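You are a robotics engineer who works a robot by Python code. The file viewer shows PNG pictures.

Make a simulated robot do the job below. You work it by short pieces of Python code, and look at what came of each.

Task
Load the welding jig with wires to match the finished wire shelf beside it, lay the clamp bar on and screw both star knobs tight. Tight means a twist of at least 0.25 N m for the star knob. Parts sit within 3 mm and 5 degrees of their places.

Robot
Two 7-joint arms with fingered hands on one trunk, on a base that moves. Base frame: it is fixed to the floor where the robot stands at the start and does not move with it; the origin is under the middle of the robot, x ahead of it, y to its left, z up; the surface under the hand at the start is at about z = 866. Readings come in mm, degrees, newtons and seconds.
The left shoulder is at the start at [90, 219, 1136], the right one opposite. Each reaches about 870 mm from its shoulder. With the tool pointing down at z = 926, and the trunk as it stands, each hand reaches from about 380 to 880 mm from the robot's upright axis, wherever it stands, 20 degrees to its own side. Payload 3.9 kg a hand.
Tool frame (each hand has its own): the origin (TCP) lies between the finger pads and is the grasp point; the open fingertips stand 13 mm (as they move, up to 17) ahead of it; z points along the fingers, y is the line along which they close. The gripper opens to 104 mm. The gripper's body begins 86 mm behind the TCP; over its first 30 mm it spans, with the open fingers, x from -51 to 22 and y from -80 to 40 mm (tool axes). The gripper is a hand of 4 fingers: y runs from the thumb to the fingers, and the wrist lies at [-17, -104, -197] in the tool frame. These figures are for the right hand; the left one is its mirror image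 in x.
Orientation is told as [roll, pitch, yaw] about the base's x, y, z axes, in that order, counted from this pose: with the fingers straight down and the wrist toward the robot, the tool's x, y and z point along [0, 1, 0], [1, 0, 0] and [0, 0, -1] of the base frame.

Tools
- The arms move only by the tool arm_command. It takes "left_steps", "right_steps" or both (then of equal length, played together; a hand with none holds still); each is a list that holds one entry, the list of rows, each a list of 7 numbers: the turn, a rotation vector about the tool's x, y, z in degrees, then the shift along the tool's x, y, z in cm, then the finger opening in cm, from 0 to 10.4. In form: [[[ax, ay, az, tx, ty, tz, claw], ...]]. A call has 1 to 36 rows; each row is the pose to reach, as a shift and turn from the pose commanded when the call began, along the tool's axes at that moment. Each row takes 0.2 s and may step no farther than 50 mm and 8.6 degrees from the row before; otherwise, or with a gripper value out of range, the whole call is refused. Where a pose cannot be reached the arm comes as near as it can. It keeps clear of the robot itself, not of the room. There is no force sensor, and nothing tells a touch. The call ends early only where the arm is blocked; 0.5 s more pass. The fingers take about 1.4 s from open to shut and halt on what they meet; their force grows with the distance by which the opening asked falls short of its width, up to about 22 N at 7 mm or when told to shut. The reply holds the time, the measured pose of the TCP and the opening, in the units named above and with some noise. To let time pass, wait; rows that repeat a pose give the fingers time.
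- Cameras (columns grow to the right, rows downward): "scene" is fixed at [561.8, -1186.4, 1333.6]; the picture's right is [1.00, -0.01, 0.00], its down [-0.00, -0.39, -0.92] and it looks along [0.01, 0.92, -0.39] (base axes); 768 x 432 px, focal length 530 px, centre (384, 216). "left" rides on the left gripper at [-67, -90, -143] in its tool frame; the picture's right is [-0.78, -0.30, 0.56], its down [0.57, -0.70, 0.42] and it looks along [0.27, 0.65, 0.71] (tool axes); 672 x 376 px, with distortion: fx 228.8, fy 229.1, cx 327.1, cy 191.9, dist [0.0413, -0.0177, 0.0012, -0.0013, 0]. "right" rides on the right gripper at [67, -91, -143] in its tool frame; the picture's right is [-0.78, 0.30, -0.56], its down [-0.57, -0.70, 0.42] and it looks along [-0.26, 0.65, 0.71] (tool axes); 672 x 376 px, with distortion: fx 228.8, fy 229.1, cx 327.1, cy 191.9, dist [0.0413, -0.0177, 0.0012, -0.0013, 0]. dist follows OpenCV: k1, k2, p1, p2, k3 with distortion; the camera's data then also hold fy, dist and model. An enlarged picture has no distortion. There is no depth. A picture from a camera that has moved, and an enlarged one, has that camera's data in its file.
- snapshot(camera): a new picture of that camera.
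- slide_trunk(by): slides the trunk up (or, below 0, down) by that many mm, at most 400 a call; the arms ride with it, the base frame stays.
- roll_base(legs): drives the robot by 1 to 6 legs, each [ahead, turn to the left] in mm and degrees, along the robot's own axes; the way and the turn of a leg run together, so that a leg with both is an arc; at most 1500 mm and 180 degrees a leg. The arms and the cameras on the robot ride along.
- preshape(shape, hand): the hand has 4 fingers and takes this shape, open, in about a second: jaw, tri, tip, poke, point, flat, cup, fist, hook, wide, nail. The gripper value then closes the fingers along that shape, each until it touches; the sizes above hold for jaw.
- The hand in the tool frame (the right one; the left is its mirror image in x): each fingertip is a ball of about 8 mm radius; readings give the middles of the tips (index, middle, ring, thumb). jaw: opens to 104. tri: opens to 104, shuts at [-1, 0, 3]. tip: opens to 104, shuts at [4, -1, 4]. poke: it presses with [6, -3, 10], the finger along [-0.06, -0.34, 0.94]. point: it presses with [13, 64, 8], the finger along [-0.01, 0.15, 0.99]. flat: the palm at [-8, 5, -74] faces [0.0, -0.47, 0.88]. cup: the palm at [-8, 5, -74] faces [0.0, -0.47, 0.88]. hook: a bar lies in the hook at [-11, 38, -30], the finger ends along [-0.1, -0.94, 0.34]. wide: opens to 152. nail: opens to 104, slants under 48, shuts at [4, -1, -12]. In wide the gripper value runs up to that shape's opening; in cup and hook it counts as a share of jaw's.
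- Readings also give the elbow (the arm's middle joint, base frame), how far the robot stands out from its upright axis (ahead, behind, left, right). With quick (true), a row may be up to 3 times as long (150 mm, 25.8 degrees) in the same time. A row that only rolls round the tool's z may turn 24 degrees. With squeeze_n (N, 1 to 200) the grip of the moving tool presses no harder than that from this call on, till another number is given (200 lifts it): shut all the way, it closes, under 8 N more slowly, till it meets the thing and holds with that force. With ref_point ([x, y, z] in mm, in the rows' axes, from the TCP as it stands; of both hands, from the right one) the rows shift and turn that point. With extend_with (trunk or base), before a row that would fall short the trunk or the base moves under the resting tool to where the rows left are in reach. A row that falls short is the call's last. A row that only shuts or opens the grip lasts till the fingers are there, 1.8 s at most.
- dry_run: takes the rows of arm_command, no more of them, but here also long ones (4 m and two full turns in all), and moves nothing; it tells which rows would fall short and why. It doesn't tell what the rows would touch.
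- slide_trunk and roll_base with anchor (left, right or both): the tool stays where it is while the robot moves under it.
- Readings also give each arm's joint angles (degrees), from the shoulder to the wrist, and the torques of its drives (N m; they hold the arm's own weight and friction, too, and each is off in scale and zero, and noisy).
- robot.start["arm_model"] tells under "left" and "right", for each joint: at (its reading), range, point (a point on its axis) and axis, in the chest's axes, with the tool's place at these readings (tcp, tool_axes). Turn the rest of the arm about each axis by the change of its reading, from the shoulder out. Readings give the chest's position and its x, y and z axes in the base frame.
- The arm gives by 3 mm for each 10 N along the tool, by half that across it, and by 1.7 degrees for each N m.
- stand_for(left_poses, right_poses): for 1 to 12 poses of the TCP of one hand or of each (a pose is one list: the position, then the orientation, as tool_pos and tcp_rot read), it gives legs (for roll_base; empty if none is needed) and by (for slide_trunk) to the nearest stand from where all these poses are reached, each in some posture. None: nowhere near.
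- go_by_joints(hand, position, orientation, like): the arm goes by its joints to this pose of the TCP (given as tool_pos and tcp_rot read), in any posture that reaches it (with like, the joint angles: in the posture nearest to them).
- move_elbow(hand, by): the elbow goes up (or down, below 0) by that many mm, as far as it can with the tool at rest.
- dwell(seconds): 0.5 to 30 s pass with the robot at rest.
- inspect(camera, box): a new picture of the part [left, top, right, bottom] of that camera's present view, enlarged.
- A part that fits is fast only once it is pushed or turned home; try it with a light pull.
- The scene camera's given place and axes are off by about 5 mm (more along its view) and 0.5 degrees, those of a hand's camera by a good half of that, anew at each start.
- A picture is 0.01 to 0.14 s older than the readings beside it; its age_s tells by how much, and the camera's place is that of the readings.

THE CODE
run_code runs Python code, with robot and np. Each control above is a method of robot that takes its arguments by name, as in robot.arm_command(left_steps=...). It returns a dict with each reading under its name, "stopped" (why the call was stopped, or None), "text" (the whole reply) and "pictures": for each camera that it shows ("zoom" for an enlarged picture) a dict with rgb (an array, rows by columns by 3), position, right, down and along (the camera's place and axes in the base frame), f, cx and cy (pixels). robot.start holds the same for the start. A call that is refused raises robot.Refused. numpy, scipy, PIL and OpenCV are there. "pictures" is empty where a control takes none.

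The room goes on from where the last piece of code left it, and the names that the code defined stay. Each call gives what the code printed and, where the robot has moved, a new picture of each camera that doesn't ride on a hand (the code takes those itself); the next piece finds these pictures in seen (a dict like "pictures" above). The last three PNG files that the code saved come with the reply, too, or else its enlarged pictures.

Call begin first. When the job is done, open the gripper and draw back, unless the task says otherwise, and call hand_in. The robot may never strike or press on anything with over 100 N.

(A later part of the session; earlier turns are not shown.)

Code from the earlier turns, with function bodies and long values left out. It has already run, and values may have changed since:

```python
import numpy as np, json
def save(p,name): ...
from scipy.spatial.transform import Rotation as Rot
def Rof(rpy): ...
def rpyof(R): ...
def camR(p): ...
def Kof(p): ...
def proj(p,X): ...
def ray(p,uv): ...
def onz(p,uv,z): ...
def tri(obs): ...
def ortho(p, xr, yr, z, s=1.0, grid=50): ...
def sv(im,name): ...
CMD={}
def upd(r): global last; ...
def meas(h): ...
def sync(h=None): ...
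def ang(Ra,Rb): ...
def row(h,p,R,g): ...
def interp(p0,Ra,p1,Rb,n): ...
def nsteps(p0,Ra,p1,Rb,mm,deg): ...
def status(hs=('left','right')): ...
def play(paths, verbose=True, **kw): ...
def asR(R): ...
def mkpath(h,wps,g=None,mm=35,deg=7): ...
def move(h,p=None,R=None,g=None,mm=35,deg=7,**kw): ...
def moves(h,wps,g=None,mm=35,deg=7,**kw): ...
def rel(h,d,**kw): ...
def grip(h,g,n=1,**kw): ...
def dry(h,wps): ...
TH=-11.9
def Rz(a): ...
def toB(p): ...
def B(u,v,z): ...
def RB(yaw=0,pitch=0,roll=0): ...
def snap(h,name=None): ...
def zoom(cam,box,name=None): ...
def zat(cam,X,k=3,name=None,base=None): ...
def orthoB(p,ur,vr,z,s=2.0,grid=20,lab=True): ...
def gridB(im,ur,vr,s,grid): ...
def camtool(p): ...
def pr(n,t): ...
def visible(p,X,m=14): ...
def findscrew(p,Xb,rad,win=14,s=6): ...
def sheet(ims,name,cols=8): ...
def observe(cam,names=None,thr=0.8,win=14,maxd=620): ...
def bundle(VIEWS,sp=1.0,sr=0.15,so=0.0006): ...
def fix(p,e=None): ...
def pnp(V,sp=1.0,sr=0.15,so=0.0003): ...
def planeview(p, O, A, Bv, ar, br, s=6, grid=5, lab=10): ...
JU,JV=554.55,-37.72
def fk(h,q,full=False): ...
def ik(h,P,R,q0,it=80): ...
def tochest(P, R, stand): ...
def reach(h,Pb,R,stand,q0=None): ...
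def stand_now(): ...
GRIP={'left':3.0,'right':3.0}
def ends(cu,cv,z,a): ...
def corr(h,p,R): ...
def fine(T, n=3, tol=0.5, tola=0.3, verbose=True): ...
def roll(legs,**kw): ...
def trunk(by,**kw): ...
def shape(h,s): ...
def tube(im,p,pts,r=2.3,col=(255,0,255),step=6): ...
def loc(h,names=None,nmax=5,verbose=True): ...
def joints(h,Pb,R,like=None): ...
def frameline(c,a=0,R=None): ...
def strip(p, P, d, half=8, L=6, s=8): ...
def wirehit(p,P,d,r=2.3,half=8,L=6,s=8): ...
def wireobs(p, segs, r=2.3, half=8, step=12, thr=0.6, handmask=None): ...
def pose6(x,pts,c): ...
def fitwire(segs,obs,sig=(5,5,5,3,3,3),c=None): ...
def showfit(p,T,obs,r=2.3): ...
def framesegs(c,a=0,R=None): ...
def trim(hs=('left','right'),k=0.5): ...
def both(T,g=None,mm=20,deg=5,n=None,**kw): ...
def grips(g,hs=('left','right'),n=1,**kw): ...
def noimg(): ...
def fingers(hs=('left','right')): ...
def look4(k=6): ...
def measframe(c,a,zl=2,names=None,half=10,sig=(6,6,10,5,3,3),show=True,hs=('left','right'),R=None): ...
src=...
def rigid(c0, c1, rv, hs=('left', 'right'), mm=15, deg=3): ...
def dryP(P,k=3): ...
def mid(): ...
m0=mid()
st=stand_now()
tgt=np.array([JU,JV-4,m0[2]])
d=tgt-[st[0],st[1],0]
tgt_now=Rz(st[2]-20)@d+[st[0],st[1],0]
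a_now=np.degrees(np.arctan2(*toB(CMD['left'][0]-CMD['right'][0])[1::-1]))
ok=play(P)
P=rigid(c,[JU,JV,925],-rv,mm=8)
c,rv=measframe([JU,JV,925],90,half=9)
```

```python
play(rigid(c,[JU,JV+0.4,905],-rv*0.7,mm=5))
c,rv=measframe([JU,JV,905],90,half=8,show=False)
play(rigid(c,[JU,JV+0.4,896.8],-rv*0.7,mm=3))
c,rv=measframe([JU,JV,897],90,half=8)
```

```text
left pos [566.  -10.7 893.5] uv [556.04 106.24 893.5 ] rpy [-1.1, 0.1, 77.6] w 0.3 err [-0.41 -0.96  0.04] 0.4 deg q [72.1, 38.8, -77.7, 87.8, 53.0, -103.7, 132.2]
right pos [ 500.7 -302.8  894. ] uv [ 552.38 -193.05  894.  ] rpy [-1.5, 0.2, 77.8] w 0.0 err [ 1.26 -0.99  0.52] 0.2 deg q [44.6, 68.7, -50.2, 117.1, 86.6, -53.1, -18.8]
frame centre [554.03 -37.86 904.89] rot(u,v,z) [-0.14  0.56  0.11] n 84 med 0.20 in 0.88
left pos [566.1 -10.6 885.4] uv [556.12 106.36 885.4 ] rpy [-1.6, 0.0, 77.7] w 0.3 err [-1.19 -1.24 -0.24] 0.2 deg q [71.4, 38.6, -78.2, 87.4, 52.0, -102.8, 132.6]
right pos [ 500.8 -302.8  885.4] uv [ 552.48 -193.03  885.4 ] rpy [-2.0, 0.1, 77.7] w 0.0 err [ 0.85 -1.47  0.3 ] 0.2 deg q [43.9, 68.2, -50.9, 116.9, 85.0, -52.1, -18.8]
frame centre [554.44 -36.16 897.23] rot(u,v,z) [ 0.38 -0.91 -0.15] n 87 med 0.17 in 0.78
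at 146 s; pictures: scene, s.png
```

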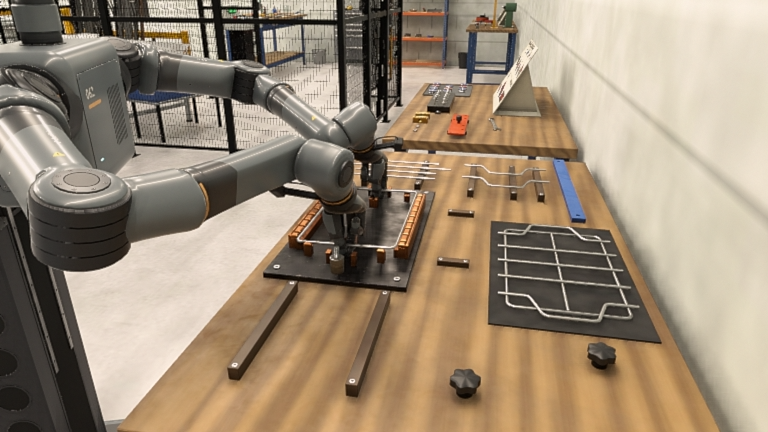

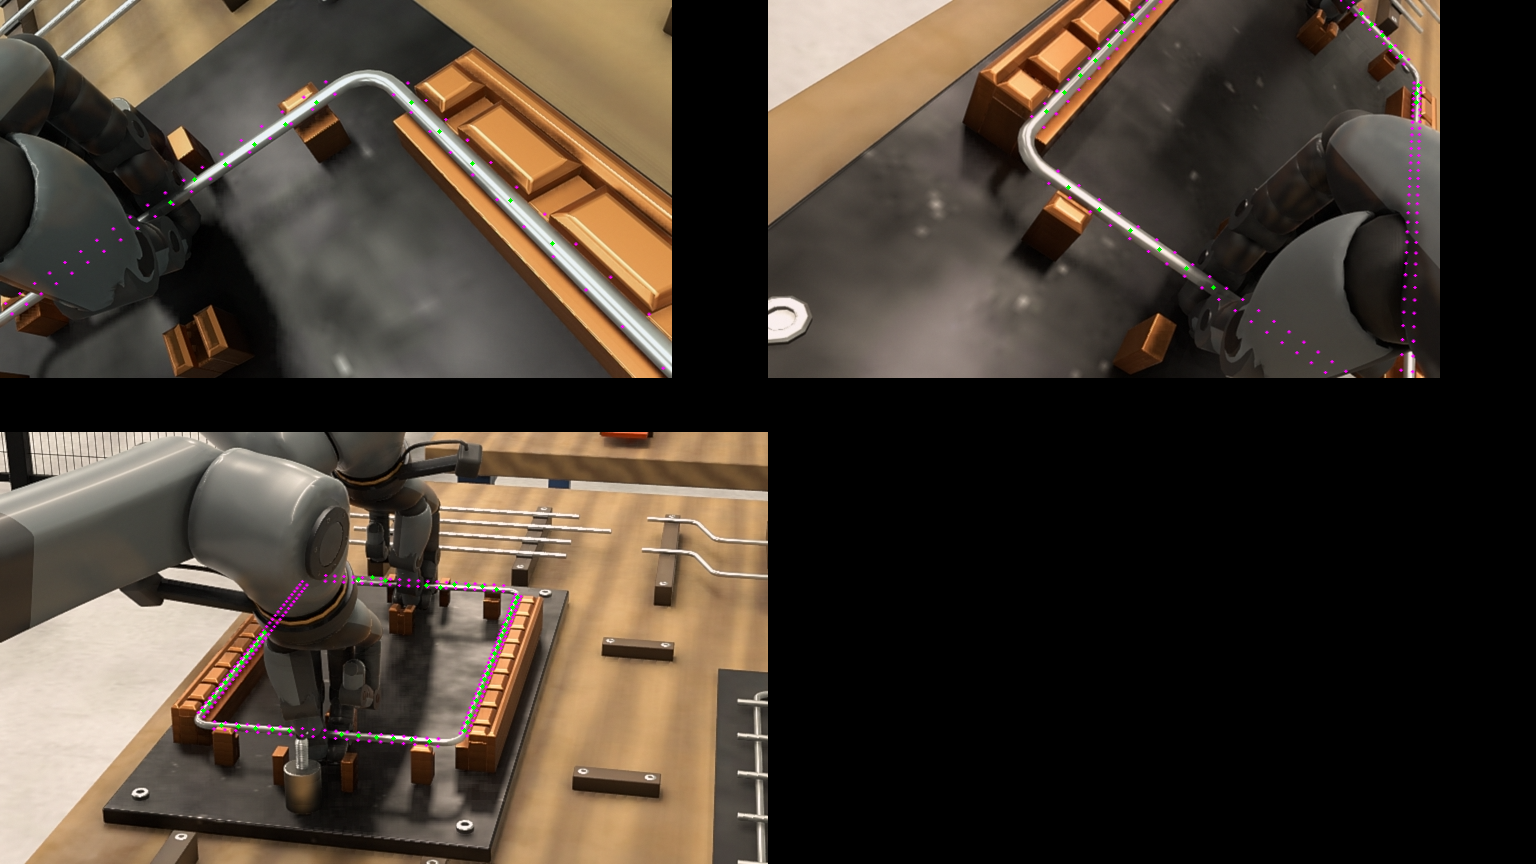

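```python
seq=[(0.35,1.2),(0.35,2.2),(0.7,3.2),(0.7,4.0),(1.05,4.6),(1.4,5.0),(1.4,5.0)]
play({h:[(CMD[h][0]+B(0,dv,0),CMD[h][1],g) for g,dv in seq] for h in('left','right')}); fingers()
c,rv=measframe([JU,JV,891],90,half=8)
```

```text
left pos [567.9  -6.1 885.8] uv [556.95 111.13 885.8 ] rpy [-1.7, 0.0, 77.6] w 11.9 err [-0.43 -1.64  0.16] 0.2 deg q [72.6, 39.7, -79.5, 87.8, 53.4, -101.7, 132.7]
right pos [ 501.1 -299.6  886.5] uv [ 552.11 -189.83  886.5 ] rpy [-2.0, 0.0, 77.5] w 14.1 err [ 0.12 -3.16  1.4 ] 0.3 deg q [44.3, 67.8, -50.8, 116.9, 84.8, -52.4, -18.2]
left 11.9 [[-8.3, 13.6, 4.1], [11.0, 14.2, 3.4], [30.1, -6.5, -53.7], [0.1, -15.3, 2.1]]
right 14.1 [[7.9, 14.5, 4.5], [-11.2, 13.2, 3.9], [-29.9, -7.0, -53.7], [0.3, -15.4, 2.7]]
frame centre [554.25 -37.08 892.18] rot(u,v,z) [ 0.04  0.04 -0.4 ] n 70 med 0.17 in 0.87
at 149 s; pictures: scene, s.png
```

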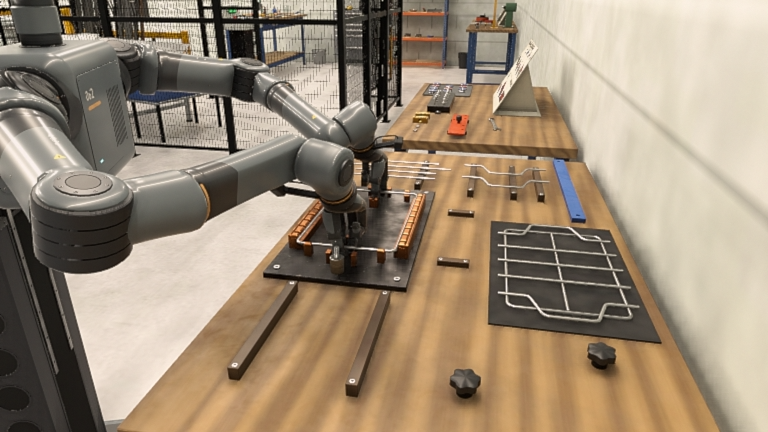

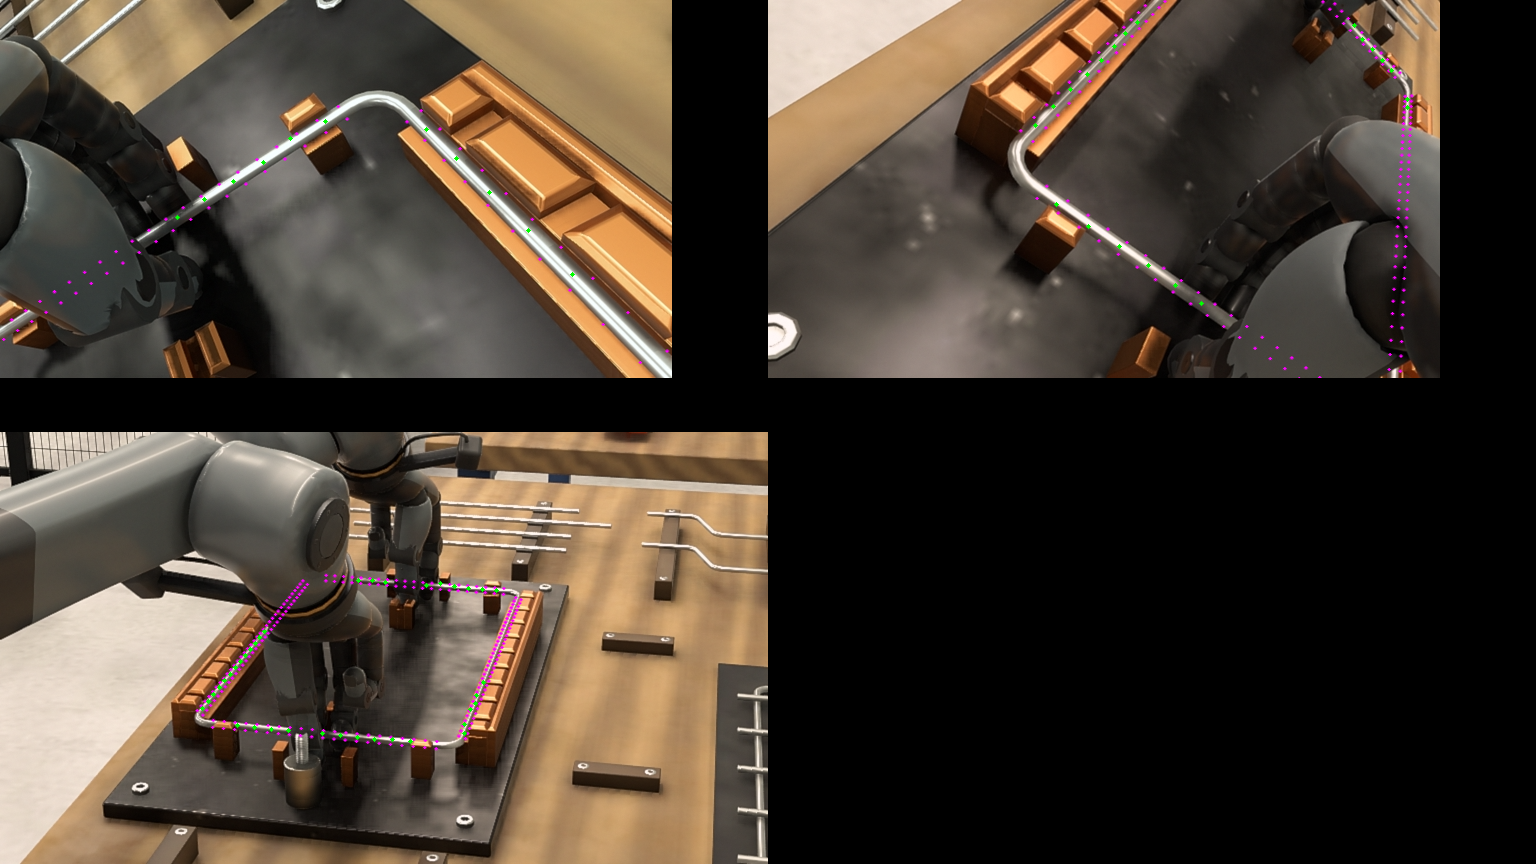

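```python
trim(k=0.5)
both({'left':(B(556.5,112,905),CMD['left'][1]),'right':(B(552.5,-188,905),CMD['right'][1])},mm=4)
both({'left':(B(556.5,112,950),CMD['left'][1]),'right':(B(552.5,-188,950),CMD['right'][1])},mm=15)
c,rv=measframe([JU,JV,891.5],90,half=7,show=False)
s1=fix(zat('scene',B(640,-180,890),6)); s3=fix(zat('scene',B(470,-170,890),6))
sheet([s1['rgb'],s3['rgb']],'o1.png',2)
sheet([planeview(s1,(JU,JV-135,0),(1,0,0),(0,0,1),(60,135),(865,915),8),planeview(s3,(JU,JV-135,0),(1,0,0),(0,0,1),(-135,-60),(865,915),8)],'o3.png',2)
```

```text
left pos [567.1  -4.3 905.7] uv [555.8  112.73 905.7 ] rpy [-1.7, -0.1, 77.7] w 11.9 err [-0.54  0.86  0.7 ] 0.1 deg q [73.6, 40.5, -78.0, 88.9, 54.3, -103.6, 132.0]
right pos [ 501.2 -296.9  905.2] uv [ 551.65 -187.17  905.2 ] rpy [-1.9, 0.1, 77.7] w 14.1 err [-0.66  0.99  0.2 ] 0.2 deg q [45.7, 68.5, -49.5, 117.5, 86.5, -54.2, -17.7]
left pos [567.4  -4.7 950.5] uv [556.18 112.4  950.5 ] rpy [-1.7, -0.1, 77.7] w 11.9 err [-0.24  0.46  0.5 ] 0.1 deg q [78.3, 43.1, -77.0, 91.4, 58.7, -106.6, 131.1]
right pos [ 501.9 -296.9  949.8] uv [ 552.34 -187.03  949.8 ] rpy [-1.9, 0.1, 77.7] w 14.1 err [ 0.04  0.99 -0.2 ] 0.2 deg q [48.9, 70.4, -45.8, 118.9, 91.2, -58.4, -16.2]
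frame centre [554.62 -36.82 892.32] rot(u,v,z) [ 0.03  0.22 -0.31] n 86 med 0.18 in 0.91
at 151 s; pictures: scene, o1.png, o3.png
```

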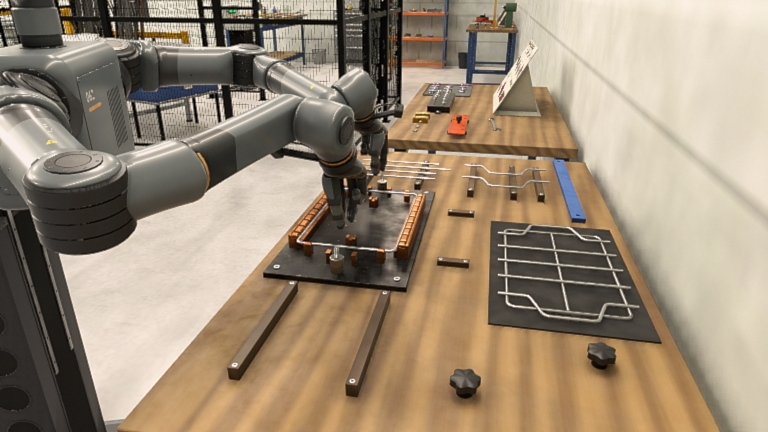

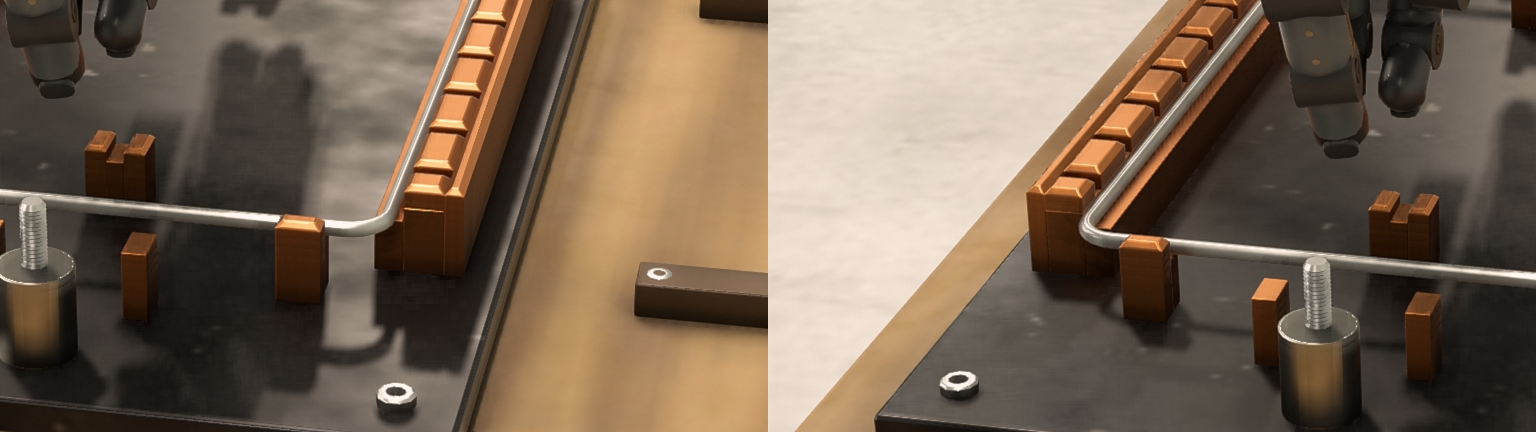

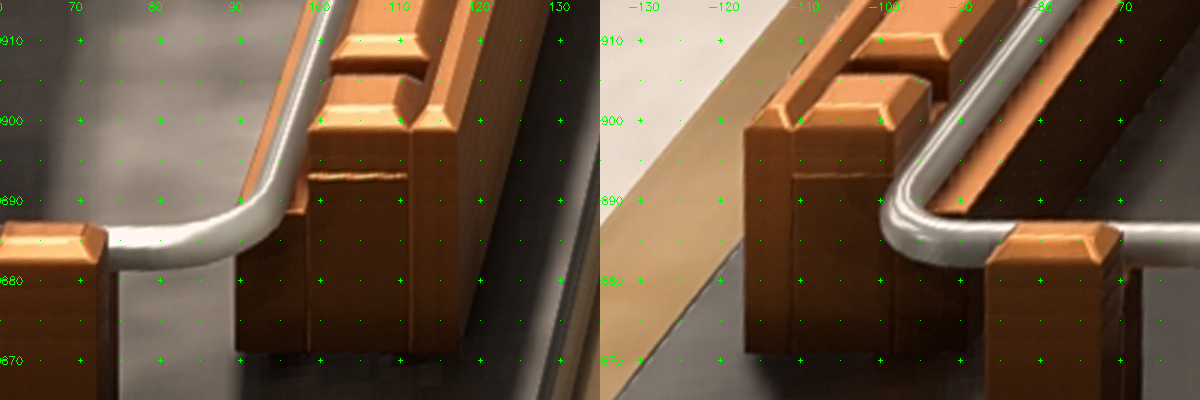

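```python
both({h:(CMD[h][0]+[0,0,40],CMD[h][1]) for h in('left','right')},mm=20,verbose=False)
hd=stand_now()[2]
def RS(p,yaw=0):
    st=stand_now(); return B(*(Rz(st[2])@np.array(p,float)+[st[0],st[1],0])),RB(st[2]+yaw)
print(dry('left',[RS((540,200,1040))])[:200]); print(dry('right',[RS((540,-200,1040))])[:200])
move('right',*RS((540,-200,1040))); move('left',*RS((540,200,1040)))
st=stand_now(); roll([[0,90-st[2]],[330,0],[0,-90]]); status()
```

```text
every row is in reach
left fingertips at the last pose, as now bent (base frame): [[470.0, 27.0, 1037.0], [468.0, 46.0, 1037.0], [444.0, 62.0, 1095.0], [440.0, 31.0, 1038.0]]
every row is in reach
right fingertips at the last pose, as now bent (base frame): [[530.0, -352.0, 1036.0], [533.0, -371.0, 1036.0], [514.0, -393.0, 1094.0], [500.0, -365.0, 1037.0]]
right pos [ 516.6 -362.5 1041. ] uv [ 580.25 -248.18 1041.  ] rpy [0.1, -0.3, 8.7] w 14.1 err [0.76 0.3  1.  ] 0.3 deg q [52.5, 81.7, -44.7, 133.5, 60.0, -76.3, 66.6]
left pos [ 456.1   32.4 1040.5] uv [ 439.62  125.75 1040.5 ] rpy [0.2, 0.2, 8.3] w 11.9 err [-0.02 -0.4   0.5 ] 0.4 deg q [77.7, 90.9, -73.4, 135.2, 64.1, -65.5, 71.5]
stand [   3.34   79.19    0.8  1171.3 ]
left pos [ 587.2  172.3 1040. ] uv [ 539.05  289.68 1040.  ] rpy [-0.1, -0.1, -11.2] w 11.9 err [0. 0. 0.] 0.0 deg q [77.4, 91.0, -73.2, 135.4, 63.8, -65.3, 71.7]
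right pos [ 511.8 -221.1 1041.5] uv [ 546.39 -110.81 1041.5 ] rpy [-0.1, -0.2, -10.4] w 14.1 err [0. 0. 0.] 0.0 deg q [52.2, 81.6, -44.6, 133.6, 59.9, -76.2, 66.4]
at 167 s; pictures: scene
```

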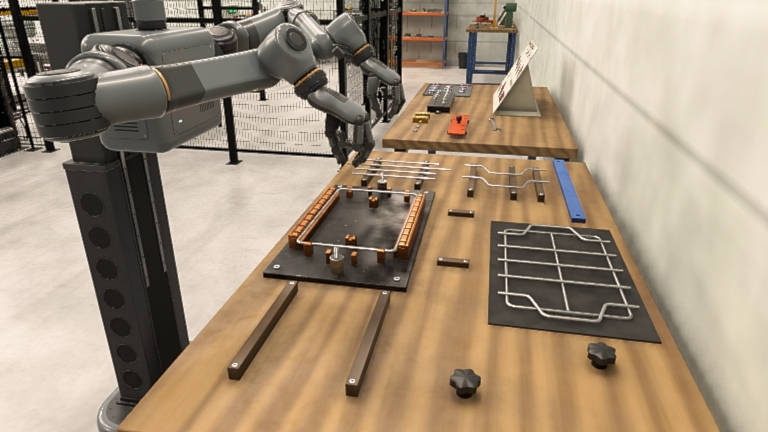

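```python
move('left',B(540,470,1080),RB(10))
eL=loc('left')
pm=fix(snap('left','l.png'),eL)
t1=fix(zat('left',B(565,320,881),1.6),eL); t2=fix(zat('left',B(850,320,881),3.5),eL)
sv(planeview(t1,(0,0,881),(0,-1,0),(1,0,0),(-430,-220),(400,730),3,10,20),'o1.png')
sv(planeview(t2,(0,0,881),(0,-1,0),(1,0,0),(-430,-190),(730,980),3,10,20),'o2.png')
```

```text
left pos [ 624.4  349.3 1083.2] uv [ 538.95  470.55 1083.2 ] rpy [-0.2, -0.3, -1.9] w 11.9 err [-0.91  0.75  3.2 ] 0.4 deg q [74.0, 110.9, -69.8, 125.7, 79.8, -57.2, 50.9]
loc left ['PFL', 'SfR', 'SfL', 'SnL', 'C1L'] shift [0.95 0.96 0.03] rot [-0.    0.06 -0.01] maxres 0.3
at 168 s; pictures: scene, l.png, o1.png, o2.png
```

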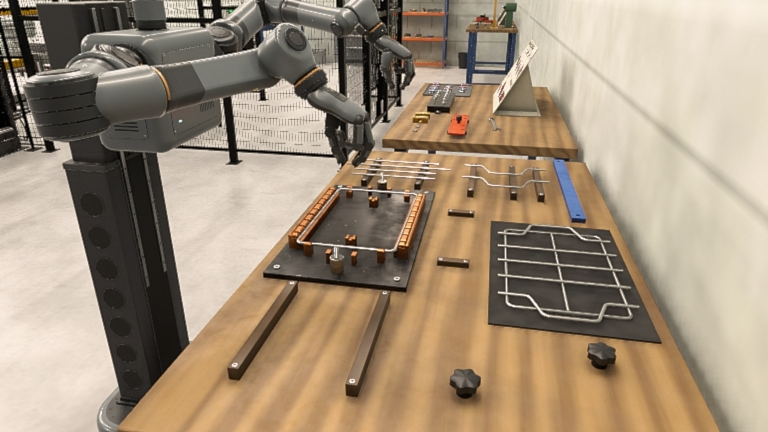

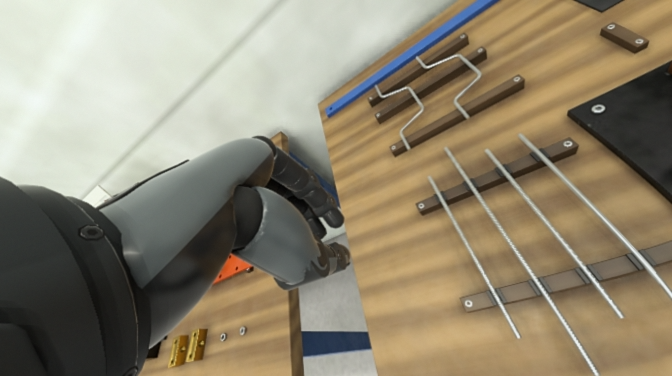

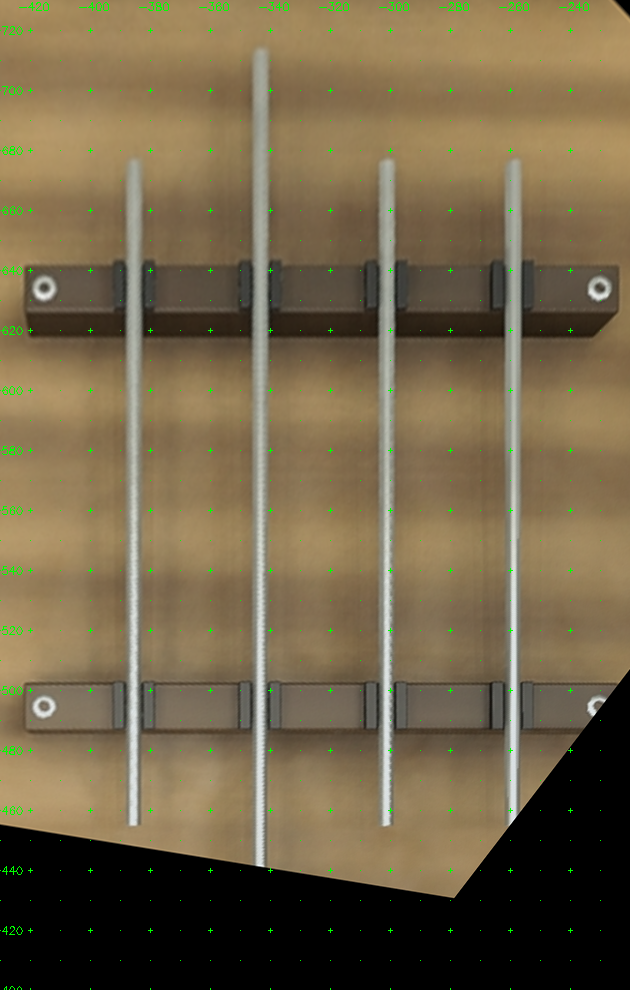

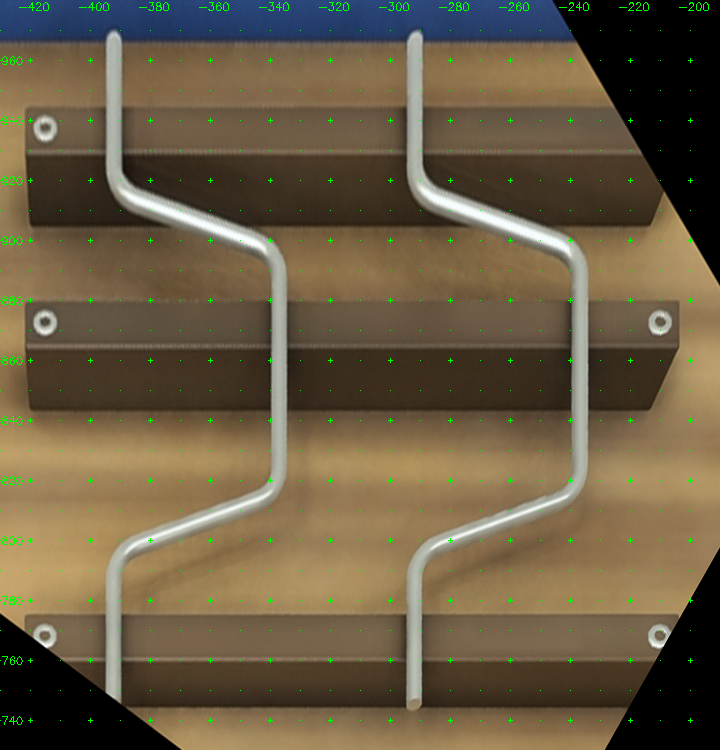

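```python
src='''
def meswire(segs,cams,half=(10,7),sig=(0.3,6,6,0.3,3,3),c=None,show=True,name='s.png',k=None):
    segs=np.array(segs,float); c=segs.reshape(-1,3).mean(0) if c is None else np.array(c,float); PP=[]
    for h in cams:
        if h=='scene': PP.append((fix(zat('scene',B(*c),(k or {}).get(h,4.5))),None)); continue
        e=loc(h,nmax=3,verbose=False); pm=fix(snap(h),e)
        pts=np.array([B(*(a+f*(b-a))) for a,b in segs for f in np.linspace(0,1,12)]); pts=np.array([q for q in pts if visible(pm,q,3)])
        if len(pts)==0: print('not seen by',h); continue
        uv=proj(pm,pts); lo=uv.min(0)-18; hi=uv.max(0)+18; kk=min(5,672/(hi[0]-lo[0]),376/(hi[1]-lo[1])); kk=max(kk,1.3); w,hh=672/kk,376/kk; cc=(lo+hi)/2
        l=np.clip(cc[0]-w/2,0,672-w); t=np.clip(cc[1]-hh/2,0,376-hh)
        PP.append((fix(zoom(h,[l,t,l+w,t+hh]),e),pm))
    T=segs
    for hf in half:
        obs=sum([wireobs(P,T,2.5,hf,step=9,handmask=pm) for P,pm in PP],[])
        x,r,T=fitwire(segs,obs,sig,c)
    print('wire centre',c+x[:3],'rot(u,v,z)',x[3:],'n',[sum(o[6] is P for o in obs) for P,_ in PP],'med %.2f in %.2f'%(np.median(abs(r)),(abs(r)<0.6).mean()))
    if show: sheet([showfit(P,T,obs,2.5) for P,pm in PP],name,2)
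    return c+x[:3],x[3:],T,PP
def useg(c,L=221): c=np.array(c,float); return [(c-[L/2,0,0],c+[L/2,0,0])]
def vseg(c,L=294): c=np.array(c,float); return [(c-[0,L/2,0],c+[0,L/2,0])]
def intool(h,Pb): p,R=meas(h); return R.T@(B(*Pb)-p)
'''
open('h13.py','w').write(src); exec(src)
print(dry('left',[(B(565.5,259.2,1000),RB(-90)),(B(565.5,259.2,884),RB(-90))])[:200])
move('left',B(565.5,300,1020),RB(-90),g=1.8); trim('left',0.6)
move('right',B(560,-20,990),RB(70))
move('left',B(564,259.2,910),RB(-90),mm=20); trim('left',0.5)
c,rv,T,PP=meswire(useg((565.5,259.2,881.3)),['left','right','scene'])
```

```text
every row is in reach
left fingertips at the last pose, as now bent (base frame): [[596.0, 125.0, 880.0], [615.0, 120.0, 880.0], [638.0, 138.0, 938.0], [610.0, 152.0, 881.0]]
left pos [ 614.9  177.7 1020.5] uv [ 565.04  300.68 1020.5 ] rpy [-0.1, -0.1, -101.5] w 16.0 err [-0.31  0.76  0.5 ] 0.4 deg q [76.5, 76.8, -66.5, 95.7, 129.7, -71.6, -59.1]
right pos [ 545.  -136.2  989. ] uv [561.37 -20.89 989.  ] rpy [-0.1, -0.4, 57.8] w 14.1 err [ 1.16 -1.16 -1.  ] 0.5 deg q [54.7, 64.9, -45.5, 113.4, 93.0, -63.0, -14.1]
left pos [606.4 137.7 908.8] uv [564.97 259.78 908.8 ] rpy [0.0, 0.0, -101.9] w 16.0 err [ 1.07  0.37 -1.2 ] 0.0 deg q [72.3, 69.7, -74.4, 96.9, 124.3, -59.1, -60.4]
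wire centre [565.5  259.5  881.68] rot(u,v,z) [ 0.   -0.06 -0.11] n [12, 22, 20] med 0.11 in 0.89
at 177 s; pictures: scene, s.png
```

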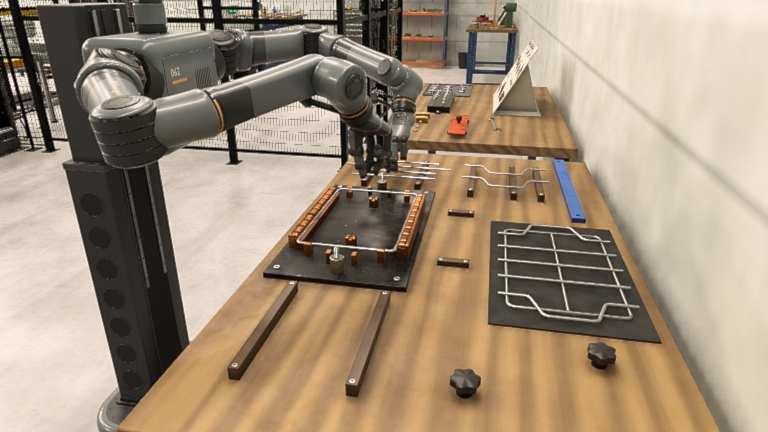

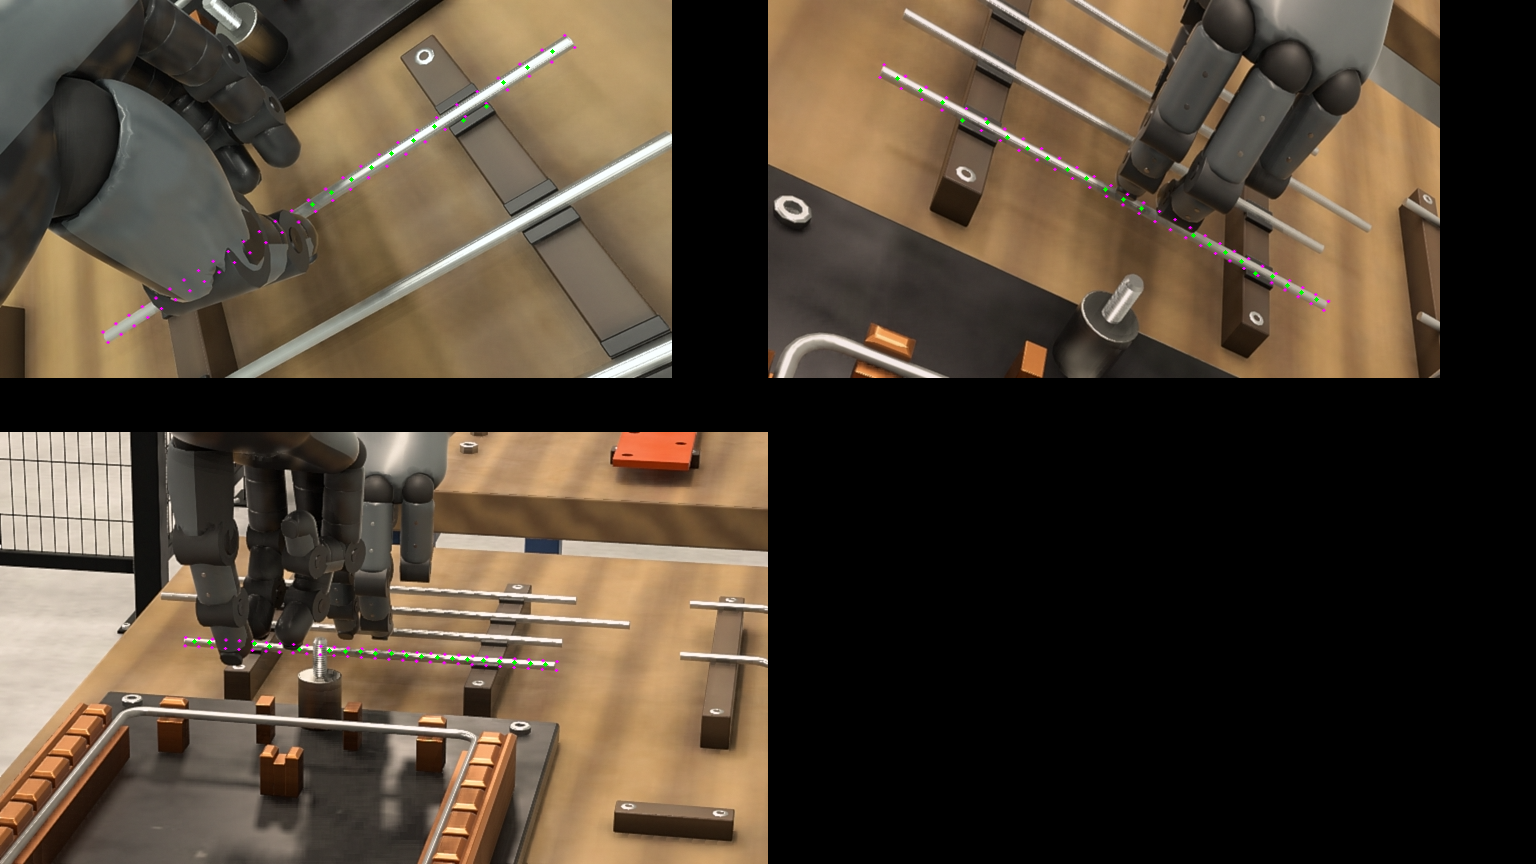

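```python
move('left',B(564.5,259.4,884.7),RB(-90),mm=8)
grip('left',0.9,n=2,verbose=False); fingers(['left'])
grip('left',0.0,n=4,squeeze_n=8); fingers(['left'])
c,rv,T,PP=meswire(useg((565.5,259.2,884)),['left','right'],show=False); print('in tool',intool('left',c))
rel('left',[0,0,4],mm=2); fingers(['left'])
c,rv,T,PP=meswire(useg(c+[0,0,4]),['left','right'],show=False); print('in tool',intool('left',c))
upd(robot.dwell(seconds=10)); fingers(['left'])
c,rv,T,PP=meswire(useg(c),['left','right']); print('in tool',intool('left',c))
```

```text
left pos [605.5 136.6 884.9] uv [564.32 258.52 884.9 ] rpy [0.0, 0.0, -101.9] w 16.0 err [-0.36 -0.82  0.2 ] 0.0 deg q [70.1, 68.3, -74.8, 96.0, 122.9, -57.3, -61.5]
left 9.5 [[-7.5, 10.4, 3.6], [10.5, 10.2, 3.4], [30.2, -6.8, -60.7], [-1.4, -8.2, 0.9]]
left pos [605.3 135.7 885.7] uv [564.31 257.6  885.7 ] rpy [0.1, 0.0, -101.9] w 7.6 err [-0.56 -1.72  1.  ] 0.1 deg q [70.2, 68.3, -74.8, 96.0, 122.9, -57.4, -61.5]
left 7.6 [[-7.6, 9.0, 3.7], [10.6, 9.0, 2.7], [29.1, -5.1, -63.8], [-1.4, -8.2, 0.9]]
wire centre [565.5  259.66 881.64] rot(u,v,z) [-0.    0.06  0.3 ] n [13, 19] med 0.08 in 0.88
in tool [ 1.18 -2.06  4.06]
left pos [606.9 136.  889.1] uv [565.81 258.22 889.1 ] rpy [0.0, 0.0, -101.9] w 7.5 err [ 1.04 -1.42  0.4 ] 0.0 deg q [70.4, 68.4, -74.6, 96.1, 123.0, -57.6, -61.3]
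left 7.5 [[-7.6, 9.0, 3.7], [10.6, 9.0, 2.7], [29.1, -5.1, -63.8], [-1.4, -8.2, 0.9]]
wire centre [565.5  259.83 884.17] rot(u,v,z) [-0.   -0.89  0.6 ] n [13, 20] med 0.09 in 0.85
in tool [-0.31 -1.6   4.93]
left 7.1 [[-7.6, 9.0, 3.7], [10.6, 9.0, 2.7], [29.1, -5.1, -63.8], [-1.4, -8.2, 0.9]]
wire centre [565.5  259.89 884.6 ] rot(u,v,z) [-0.   -0.68  0.07] n [13, 18] med 0.04 in 0.87
in tool [ 0.15 -1.87  5.  ]
at 192 s; pictures: scene, s.png
```

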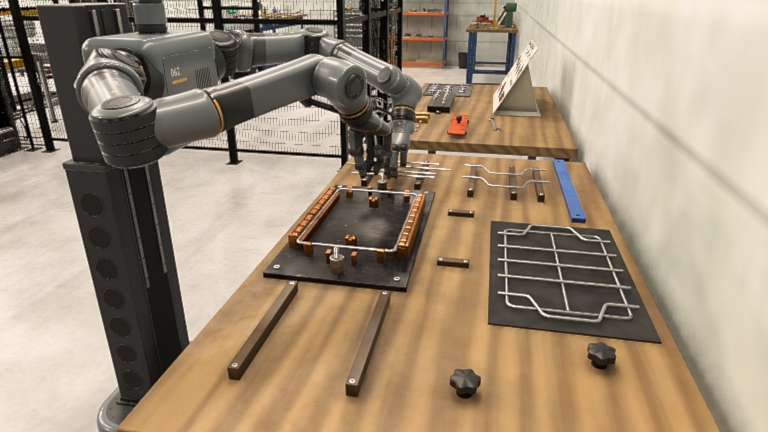

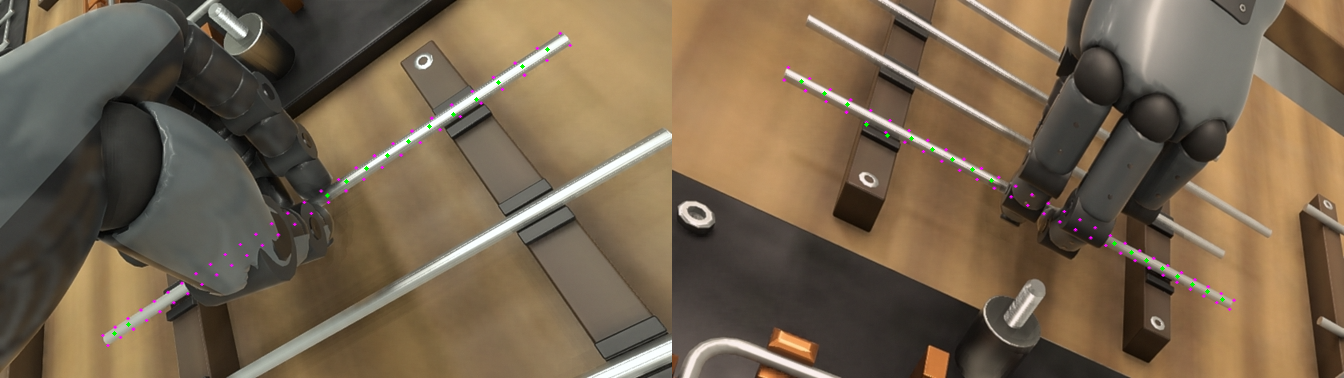

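```python
rel('left',[0,0,6],mm=3)
c,rv,T,PP=meswire(useg(c+[0,0,6]),['left','right'],show=False); print('in tool',intool('left',c))
p0,Ra=CMD['left']
moves('left',[(p0+B(10,0,0),None),(p0+B(-10,0,0),None),(p0+B(10,0,0),None),(p0+B(0,0,15),None),(p0+B(0,0,15),Rz(10)@Ra),(p0+B(0,0,15),Rz(-10)@Ra),(p0+B(0,0,15),Ra),(p0,Ra)],mm=20,deg=5)
upd(robot.dwell(seconds=20)); fingers(['left'])
c,rv,T,PP=meswire(useg(c),['left','right']); print('in tool',intool('left',c))
```

```text
left pos [605.7 136.8 895.3] uv [564.47 258.76 895.3 ] rpy [0.1, 0.0, -101.9] w 7.3 err [-0.16 -0.62  0.6 ] 0.1 deg q [70.7, 68.8, -74.2, 96.4, 123.1, -58.1, -60.8]
wire centre [565.5  259.79 890.37] rot(u,v,z) [-0.   -1.21  0.51] n [13, 20] med 0.06 in 0.97
in tool [ 1.02 -1.03  4.94]
left pos [607.1 136.6 894.9] uv [565.89 258.85 894.9 ] rpy [0.0, 0.0, -101.8] w 7.2 err [ 1.24 -0.82  0.2 ] 0.1 deg q [71.5, 69.3, -74.6, 96.7, 123.7, -58.2, -60.7]
left 3.8 [[-7.3, 8.0, 4.0], [11.5, 9.0, 3.9], [29.1, -5.1, -63.8], [-1.1, -7.6, 1.1]]
wire centre [565.5  260.89 889.19] rot(u,v,z) [0.   0.55 0.29] n [13, 19] med 0.03 in 0.88
in tool [ 1.81 -1.79  6.41]
at 216 s; pictures: scene, s.png
```

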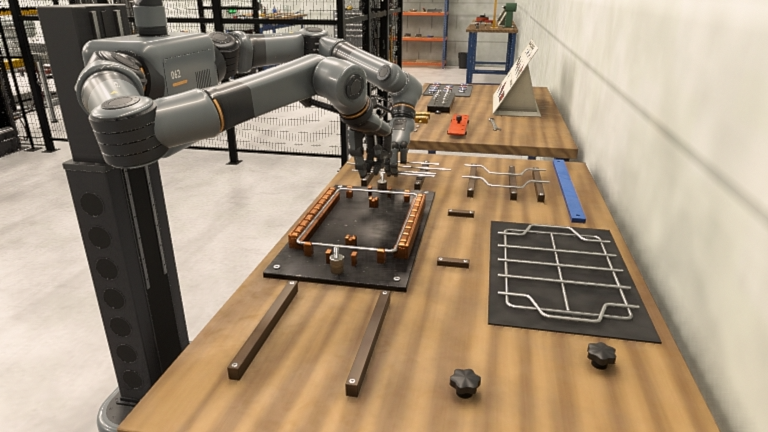

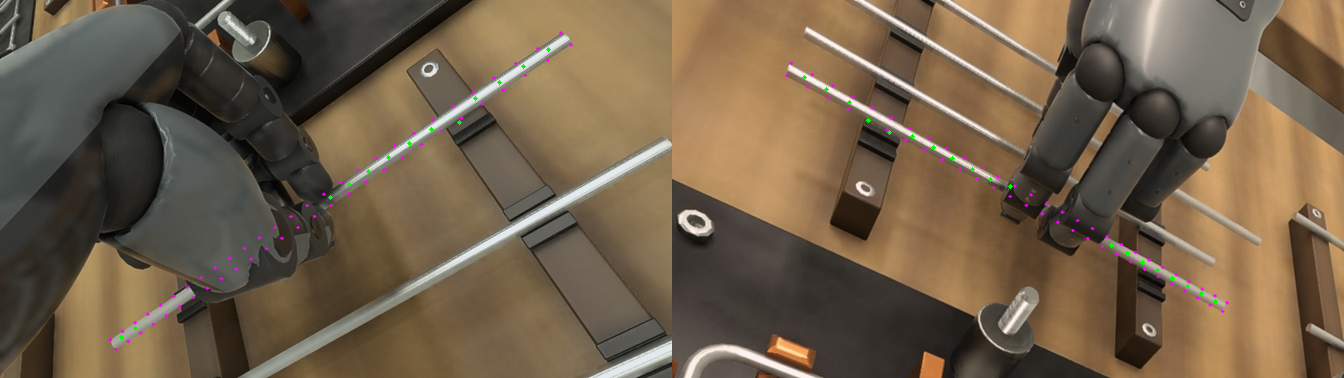

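```python
move('left',B(564.5,258.4,888.0),RB(-90),mm=3); grip('left',1.6,n=2,verbose=False)
move('left',B(565.5+22,259.2,883.8),RB(-90),mm=8); trim('left',0.4)
c,rv,T,PP=meswire(useg((565.5,259.2,881.5)),['left','right'],show=False); print('in tool',intool('left',c))
grip('left',0.9,n=2,verbose=False)
grip('left',0.0,n=3,squeeze_n=10); fingers(['left'])
c,rv,T,PP=meswire(useg(c),['left','right'],show=False); print('in tool',intool('left',c))
rel('left',[0,0,9],mm=3); fingers(['left'])
c,rv,T,PP=meswire(useg(c+[0,0,8]),['left','right'],show=False); print('in tool',intool('left',c))
upd(robot.dwell(seconds=10)); fingers(['left'])
c,rv,T,PP=meswire(useg(c),['left','right']); print('in tool',intool('left',c))
```

```text
left pos [605.2 136.9 890. ] uv [563.96 258.75 890.  ] rpy [0.1, 0.0, -101.9] w 3.6 err [-0.45  0.46  2.  ] 0.1 deg q [71.0, 69.0, -74.7, 96.6, 123.3, -57.7, -60.9]
left pos [628.5 131.9 884. ] uv [587.79 258.66 884.  ] rpy [0.0, 0.0, -101.9] w 17.6 err [ 0.18 -0.58  0.2 ] 0.0 deg q [70.9, 64.4, -73.8, 89.3, 123.3, -60.1, -63.2]
wire centre [565.5  260.1  881.61] rot(u,v,z) [ 0.    0.09 -0.02] n [14, 19] med 0.06 in 0.85
in tool [-22.29  -1.43   2.39]
left pos [628.3 132.3 884. ] uv [587.52 259.01 884.  ] rpy [0.1, 0.0, -101.8] w 1.3 err [-0.09  0.05  0.12] 0.1 deg q [70.9, 64.5, -73.9, 89.5, 123.3, -60.0, -63.1]
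left 1.3 [[-7.0, 7.1, 3.2], [11.4, 4.2, 2.8], [29.8, -6.8, -61.9], [0.2, -4.5, 1.0]]
wire centre [565.5  257.18 891.17] rot(u,v,z) [-0.   -4.72  1.01] n [14, 18] med 0.05 in 0.94
in tool [-22.01   1.8   -7.2 ]
left pos [627.  133.1 893.6] uv [586.08 259.53 893.6 ] rpy [0.1, 0.0, -101.8] w 0.2 err [-1.39  0.85  0.72] 0.1 deg q [71.4, 65.0, -73.3, 90.0, 123.4, -60.8, -62.5]
left 0.2 [[-7.4, 6.0, 3.7], [10.8, 3.3, 1.7], [30.1, -4.5, -63.8], [0.2, -4.5, 1.0]]
wire centre [565.5  258.42 897.83] rot(u,v,z) [  0.   -11.51  -1.22] n [14, 18] med 0.09 in 0.94
in tool [-20.57   1.08  -4.27]
left 0.2 [[-7.4, 6.0, 3.7], [10.7, 3.6, 3.0], [30.1, -4.5, -63.8], [-0.2, -4.2, 2.4]]
wire centre [565.5  258.74 897.88] rot(u,v,z) [  0.   -11.57  -1.05] n [14, 17] med 0.07 in 0.94
in tool [-20.77   0.8   -4.02]
at 233 s; pictures: scene, s.png
```

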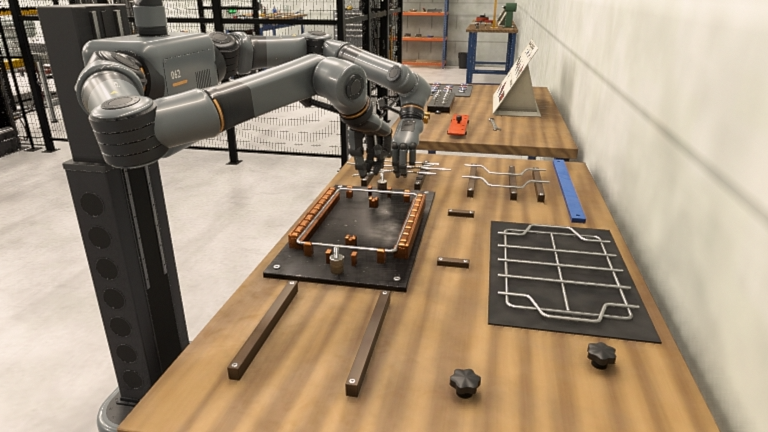

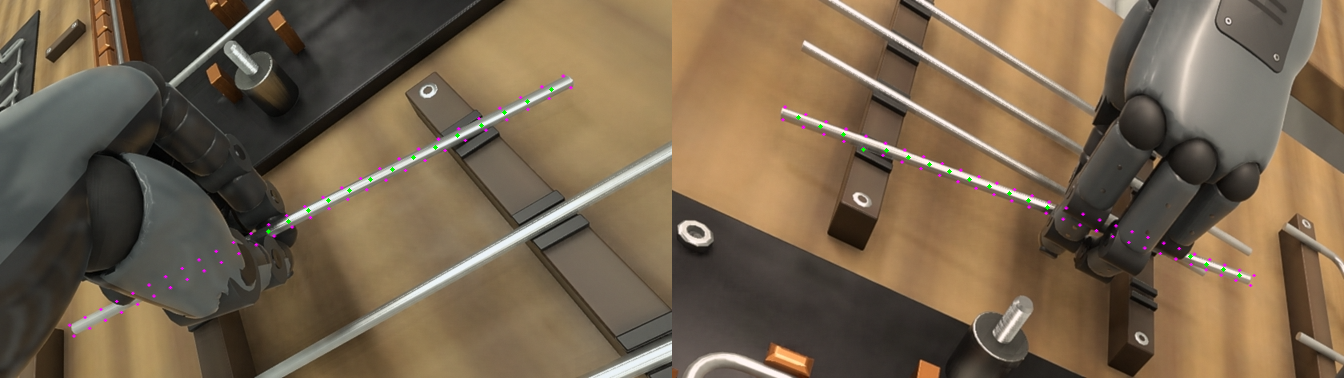

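```python
move('left',B(587.5,260.2,877),RB(-90),mm=3)
play({'left':[(CMD['left'][0],CMD['left'][1],g) for g in (0.35,0.7,1.05,1.4,1.75,1.75)]})
rel('left',[0,0,25],mm=8); trim('left',0.4)
c,rv,T,PP=meswire(useg((565.5,259.2,881.5)),['left','right'])
```

```text
left pos [627.9 132.9 877.5] uv [587.   259.52 877.5 ] rpy [0.1, 0.0, -101.9] w 0.2 err [-0.63 -0.56  0.5 ] 0.1 deg q [70.0, 64.1, -73.5, 89.3, 122.7, -59.8, -63.3]
left pos [628.1 132.9 877.3] uv [587.2  259.56 877.3 ] rpy [0.1, 0.0, -101.9] w 17.3 err [-0.43 -0.56  0.3 ] 0.1 deg q [70.0, 64.1, -73.5, 89.3, 122.7, -59.8, -63.4]
left pos [629.  132.5 902.2] uv [588.16 259.35 902.2 ] rpy [0.1, 0.0, -101.9] w 17.5 err [ 0.47 -0.96  0.2 ] 0.1 deg q [72.5, 65.5, -73.6, 90.1, 124.1, -61.3, -62.3]
wire centre [565.5  259.7  881.61] rot(u,v,z) [-0.    0.01 -0.34] n [14, 20] med 0.02 in 0.88
at 238 s; pictures: scene, s.png
```

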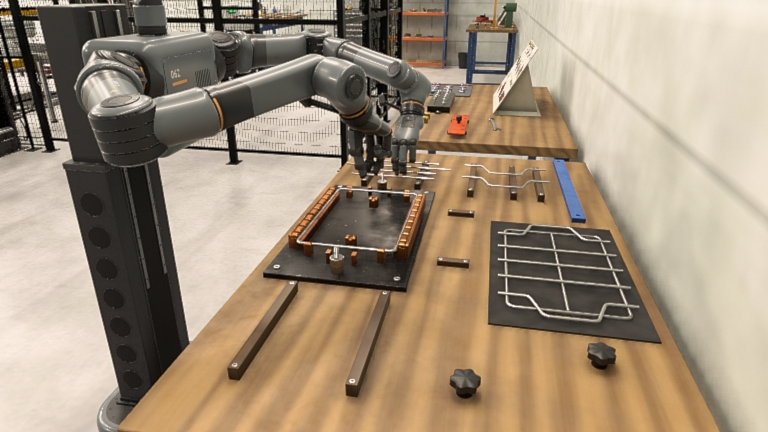

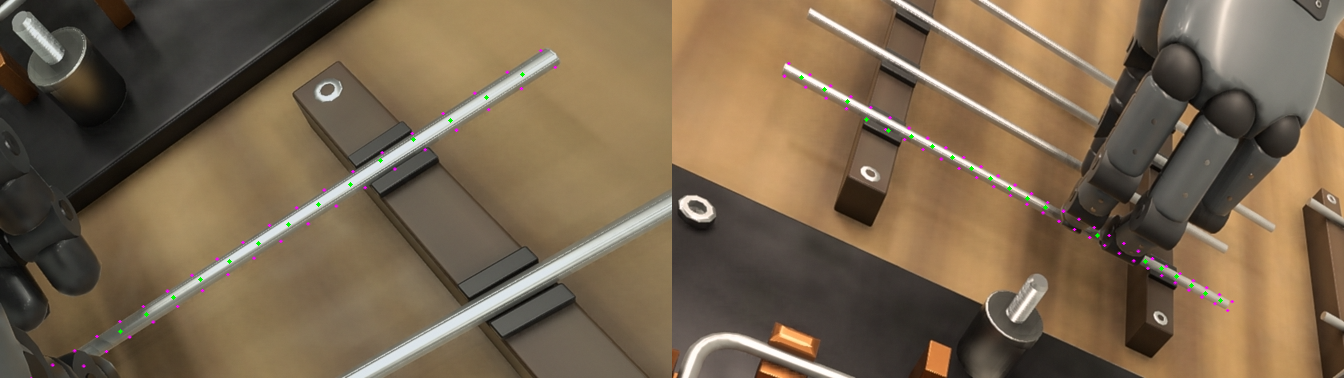

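```python
move('left',B(564.6,260.5,900),RB(-90),mm=10); trim('left',0.4)
move('left',B(564.6,260.5,878),RB(-90),mm=8)
play({'left':[(CMD['left'][0]+B(0,dv,0),CMD['left'][1],g) for g,dv in ((1.2,0),(0.7,0),(0,0.7),(0,1.5),(0,1.5),(0,1.5))]},squeeze_n=10); fingers(['left'])
c,rv,T,PP=meswire(useg((565.5,259.2,887)),['left','right'],show=False); print('in tool',intool('left',c))
rel('left',[0,0,8],mm=3)
c,rv,T,PP=meswire(useg(c+[0,0,8]),['left','right'],show=False); print('in tool',intool('left',c))
p0,Ra=CMD['left']
moves('left',[(p0+B(10,0,0),None),(p0+B(-10,0,0),None),(p0+B(0,-8,0),None),(p0+B(0,0,10),None),(p0+B(0,0,10),Rz(8)@Ra),(p0+B(0,0,10),Rz(-8)@Ra),(p0+B(0,0,10),Ra),(p0,Ra)],mm=12,deg=4)
upd(robot.dwell(seconds=10)); fingers(['left'])
c,rv,T,PP=meswire(useg(c),['left','right']); print('in tool',intool('left',c))
```

```text
left pos [605.9 137.9 900.8] uv [564.44 259.88 900.8 ] rpy [0.2, 0.0, -102.0] w 17.5 err [-0.28 -0.58  0.8 ] 0.2 deg q [71.1, 69.7, -73.6, 97.1, 123.4, -58.7, -60.4]
left pos [604.7 139.6 877.9] uv [562.92 261.29 877.9 ] rpy [0.1, 0.0, -102.1] w 17.5 err [-1.48  1.12 -0.1 ] 0.2 deg q [69.0, 68.3, -74.0, 96.1, 122.3, -57.3, -61.6]
left pos [606.5 140.4 877.8] uv [564.51 262.45 877.8 ] rpy [0.1, 0.0, -102.0] w 0.0 err [ 0.01  0.45 -0.2 ] 0.1 deg q [68.9, 68.4, -73.9, 95.9, 122.3, -57.5, -61.8]
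left 0.0 [[-7.2, 6.3, 3.7], [10.6, 4.0, 1.6], [29.8, -7.1, -62.1], [-0.2, -2.8, 1.2]]
wire centre [565.5  261.12 885.56] rot(u,v,z) [-0.  -1.3 -6.2] n [6, 18] med 0.10 in 0.79
in tool [ 1.    1.33 -7.76]
left pos [606.3 140.7 886.2] uv [564.26 262.7  886.2 ] rpy [0.1, 0.0, -102.0] w 0.0 err [-0.19  0.75  0.2 ] 0.1 deg q [69.3, 68.8, -73.4, 96.3, 122.5, -58.2, -61.3]
wire centre [565.5  260.25 893.9 ] rot(u,v,z) [-0.   -2.26 -7.34] n [11, 19] med 0.07 in 0.93
in tool [ 1.26  2.44 -7.7 ]
left pos [606.1 140.8 886.6] uv [564.04 262.75 886.6 ] rpy [-0.2, 0.0, -101.8] w 0.0 err [-0.39  0.85  0.6 ] 0.2 deg q [69.6, 68.9, -73.8, 96.2, 123.0, -58.1, -61.4]
left 0.0 [[-7.2, 6.3, 3.7], [10.6, 4.0, 1.6], [30.0, -4.1, -63.6], [-0.2, -2.8, 1.2]]
wire centre [565.5  260.02 894.81] rot(u,v,z) [-0.   -2.12 -7.59] n [11, 19] med 0.08 in 0.97
in tool [ 0.54  2.85 -9.1 ]
at 258 s; pictures: scene, s.png
```

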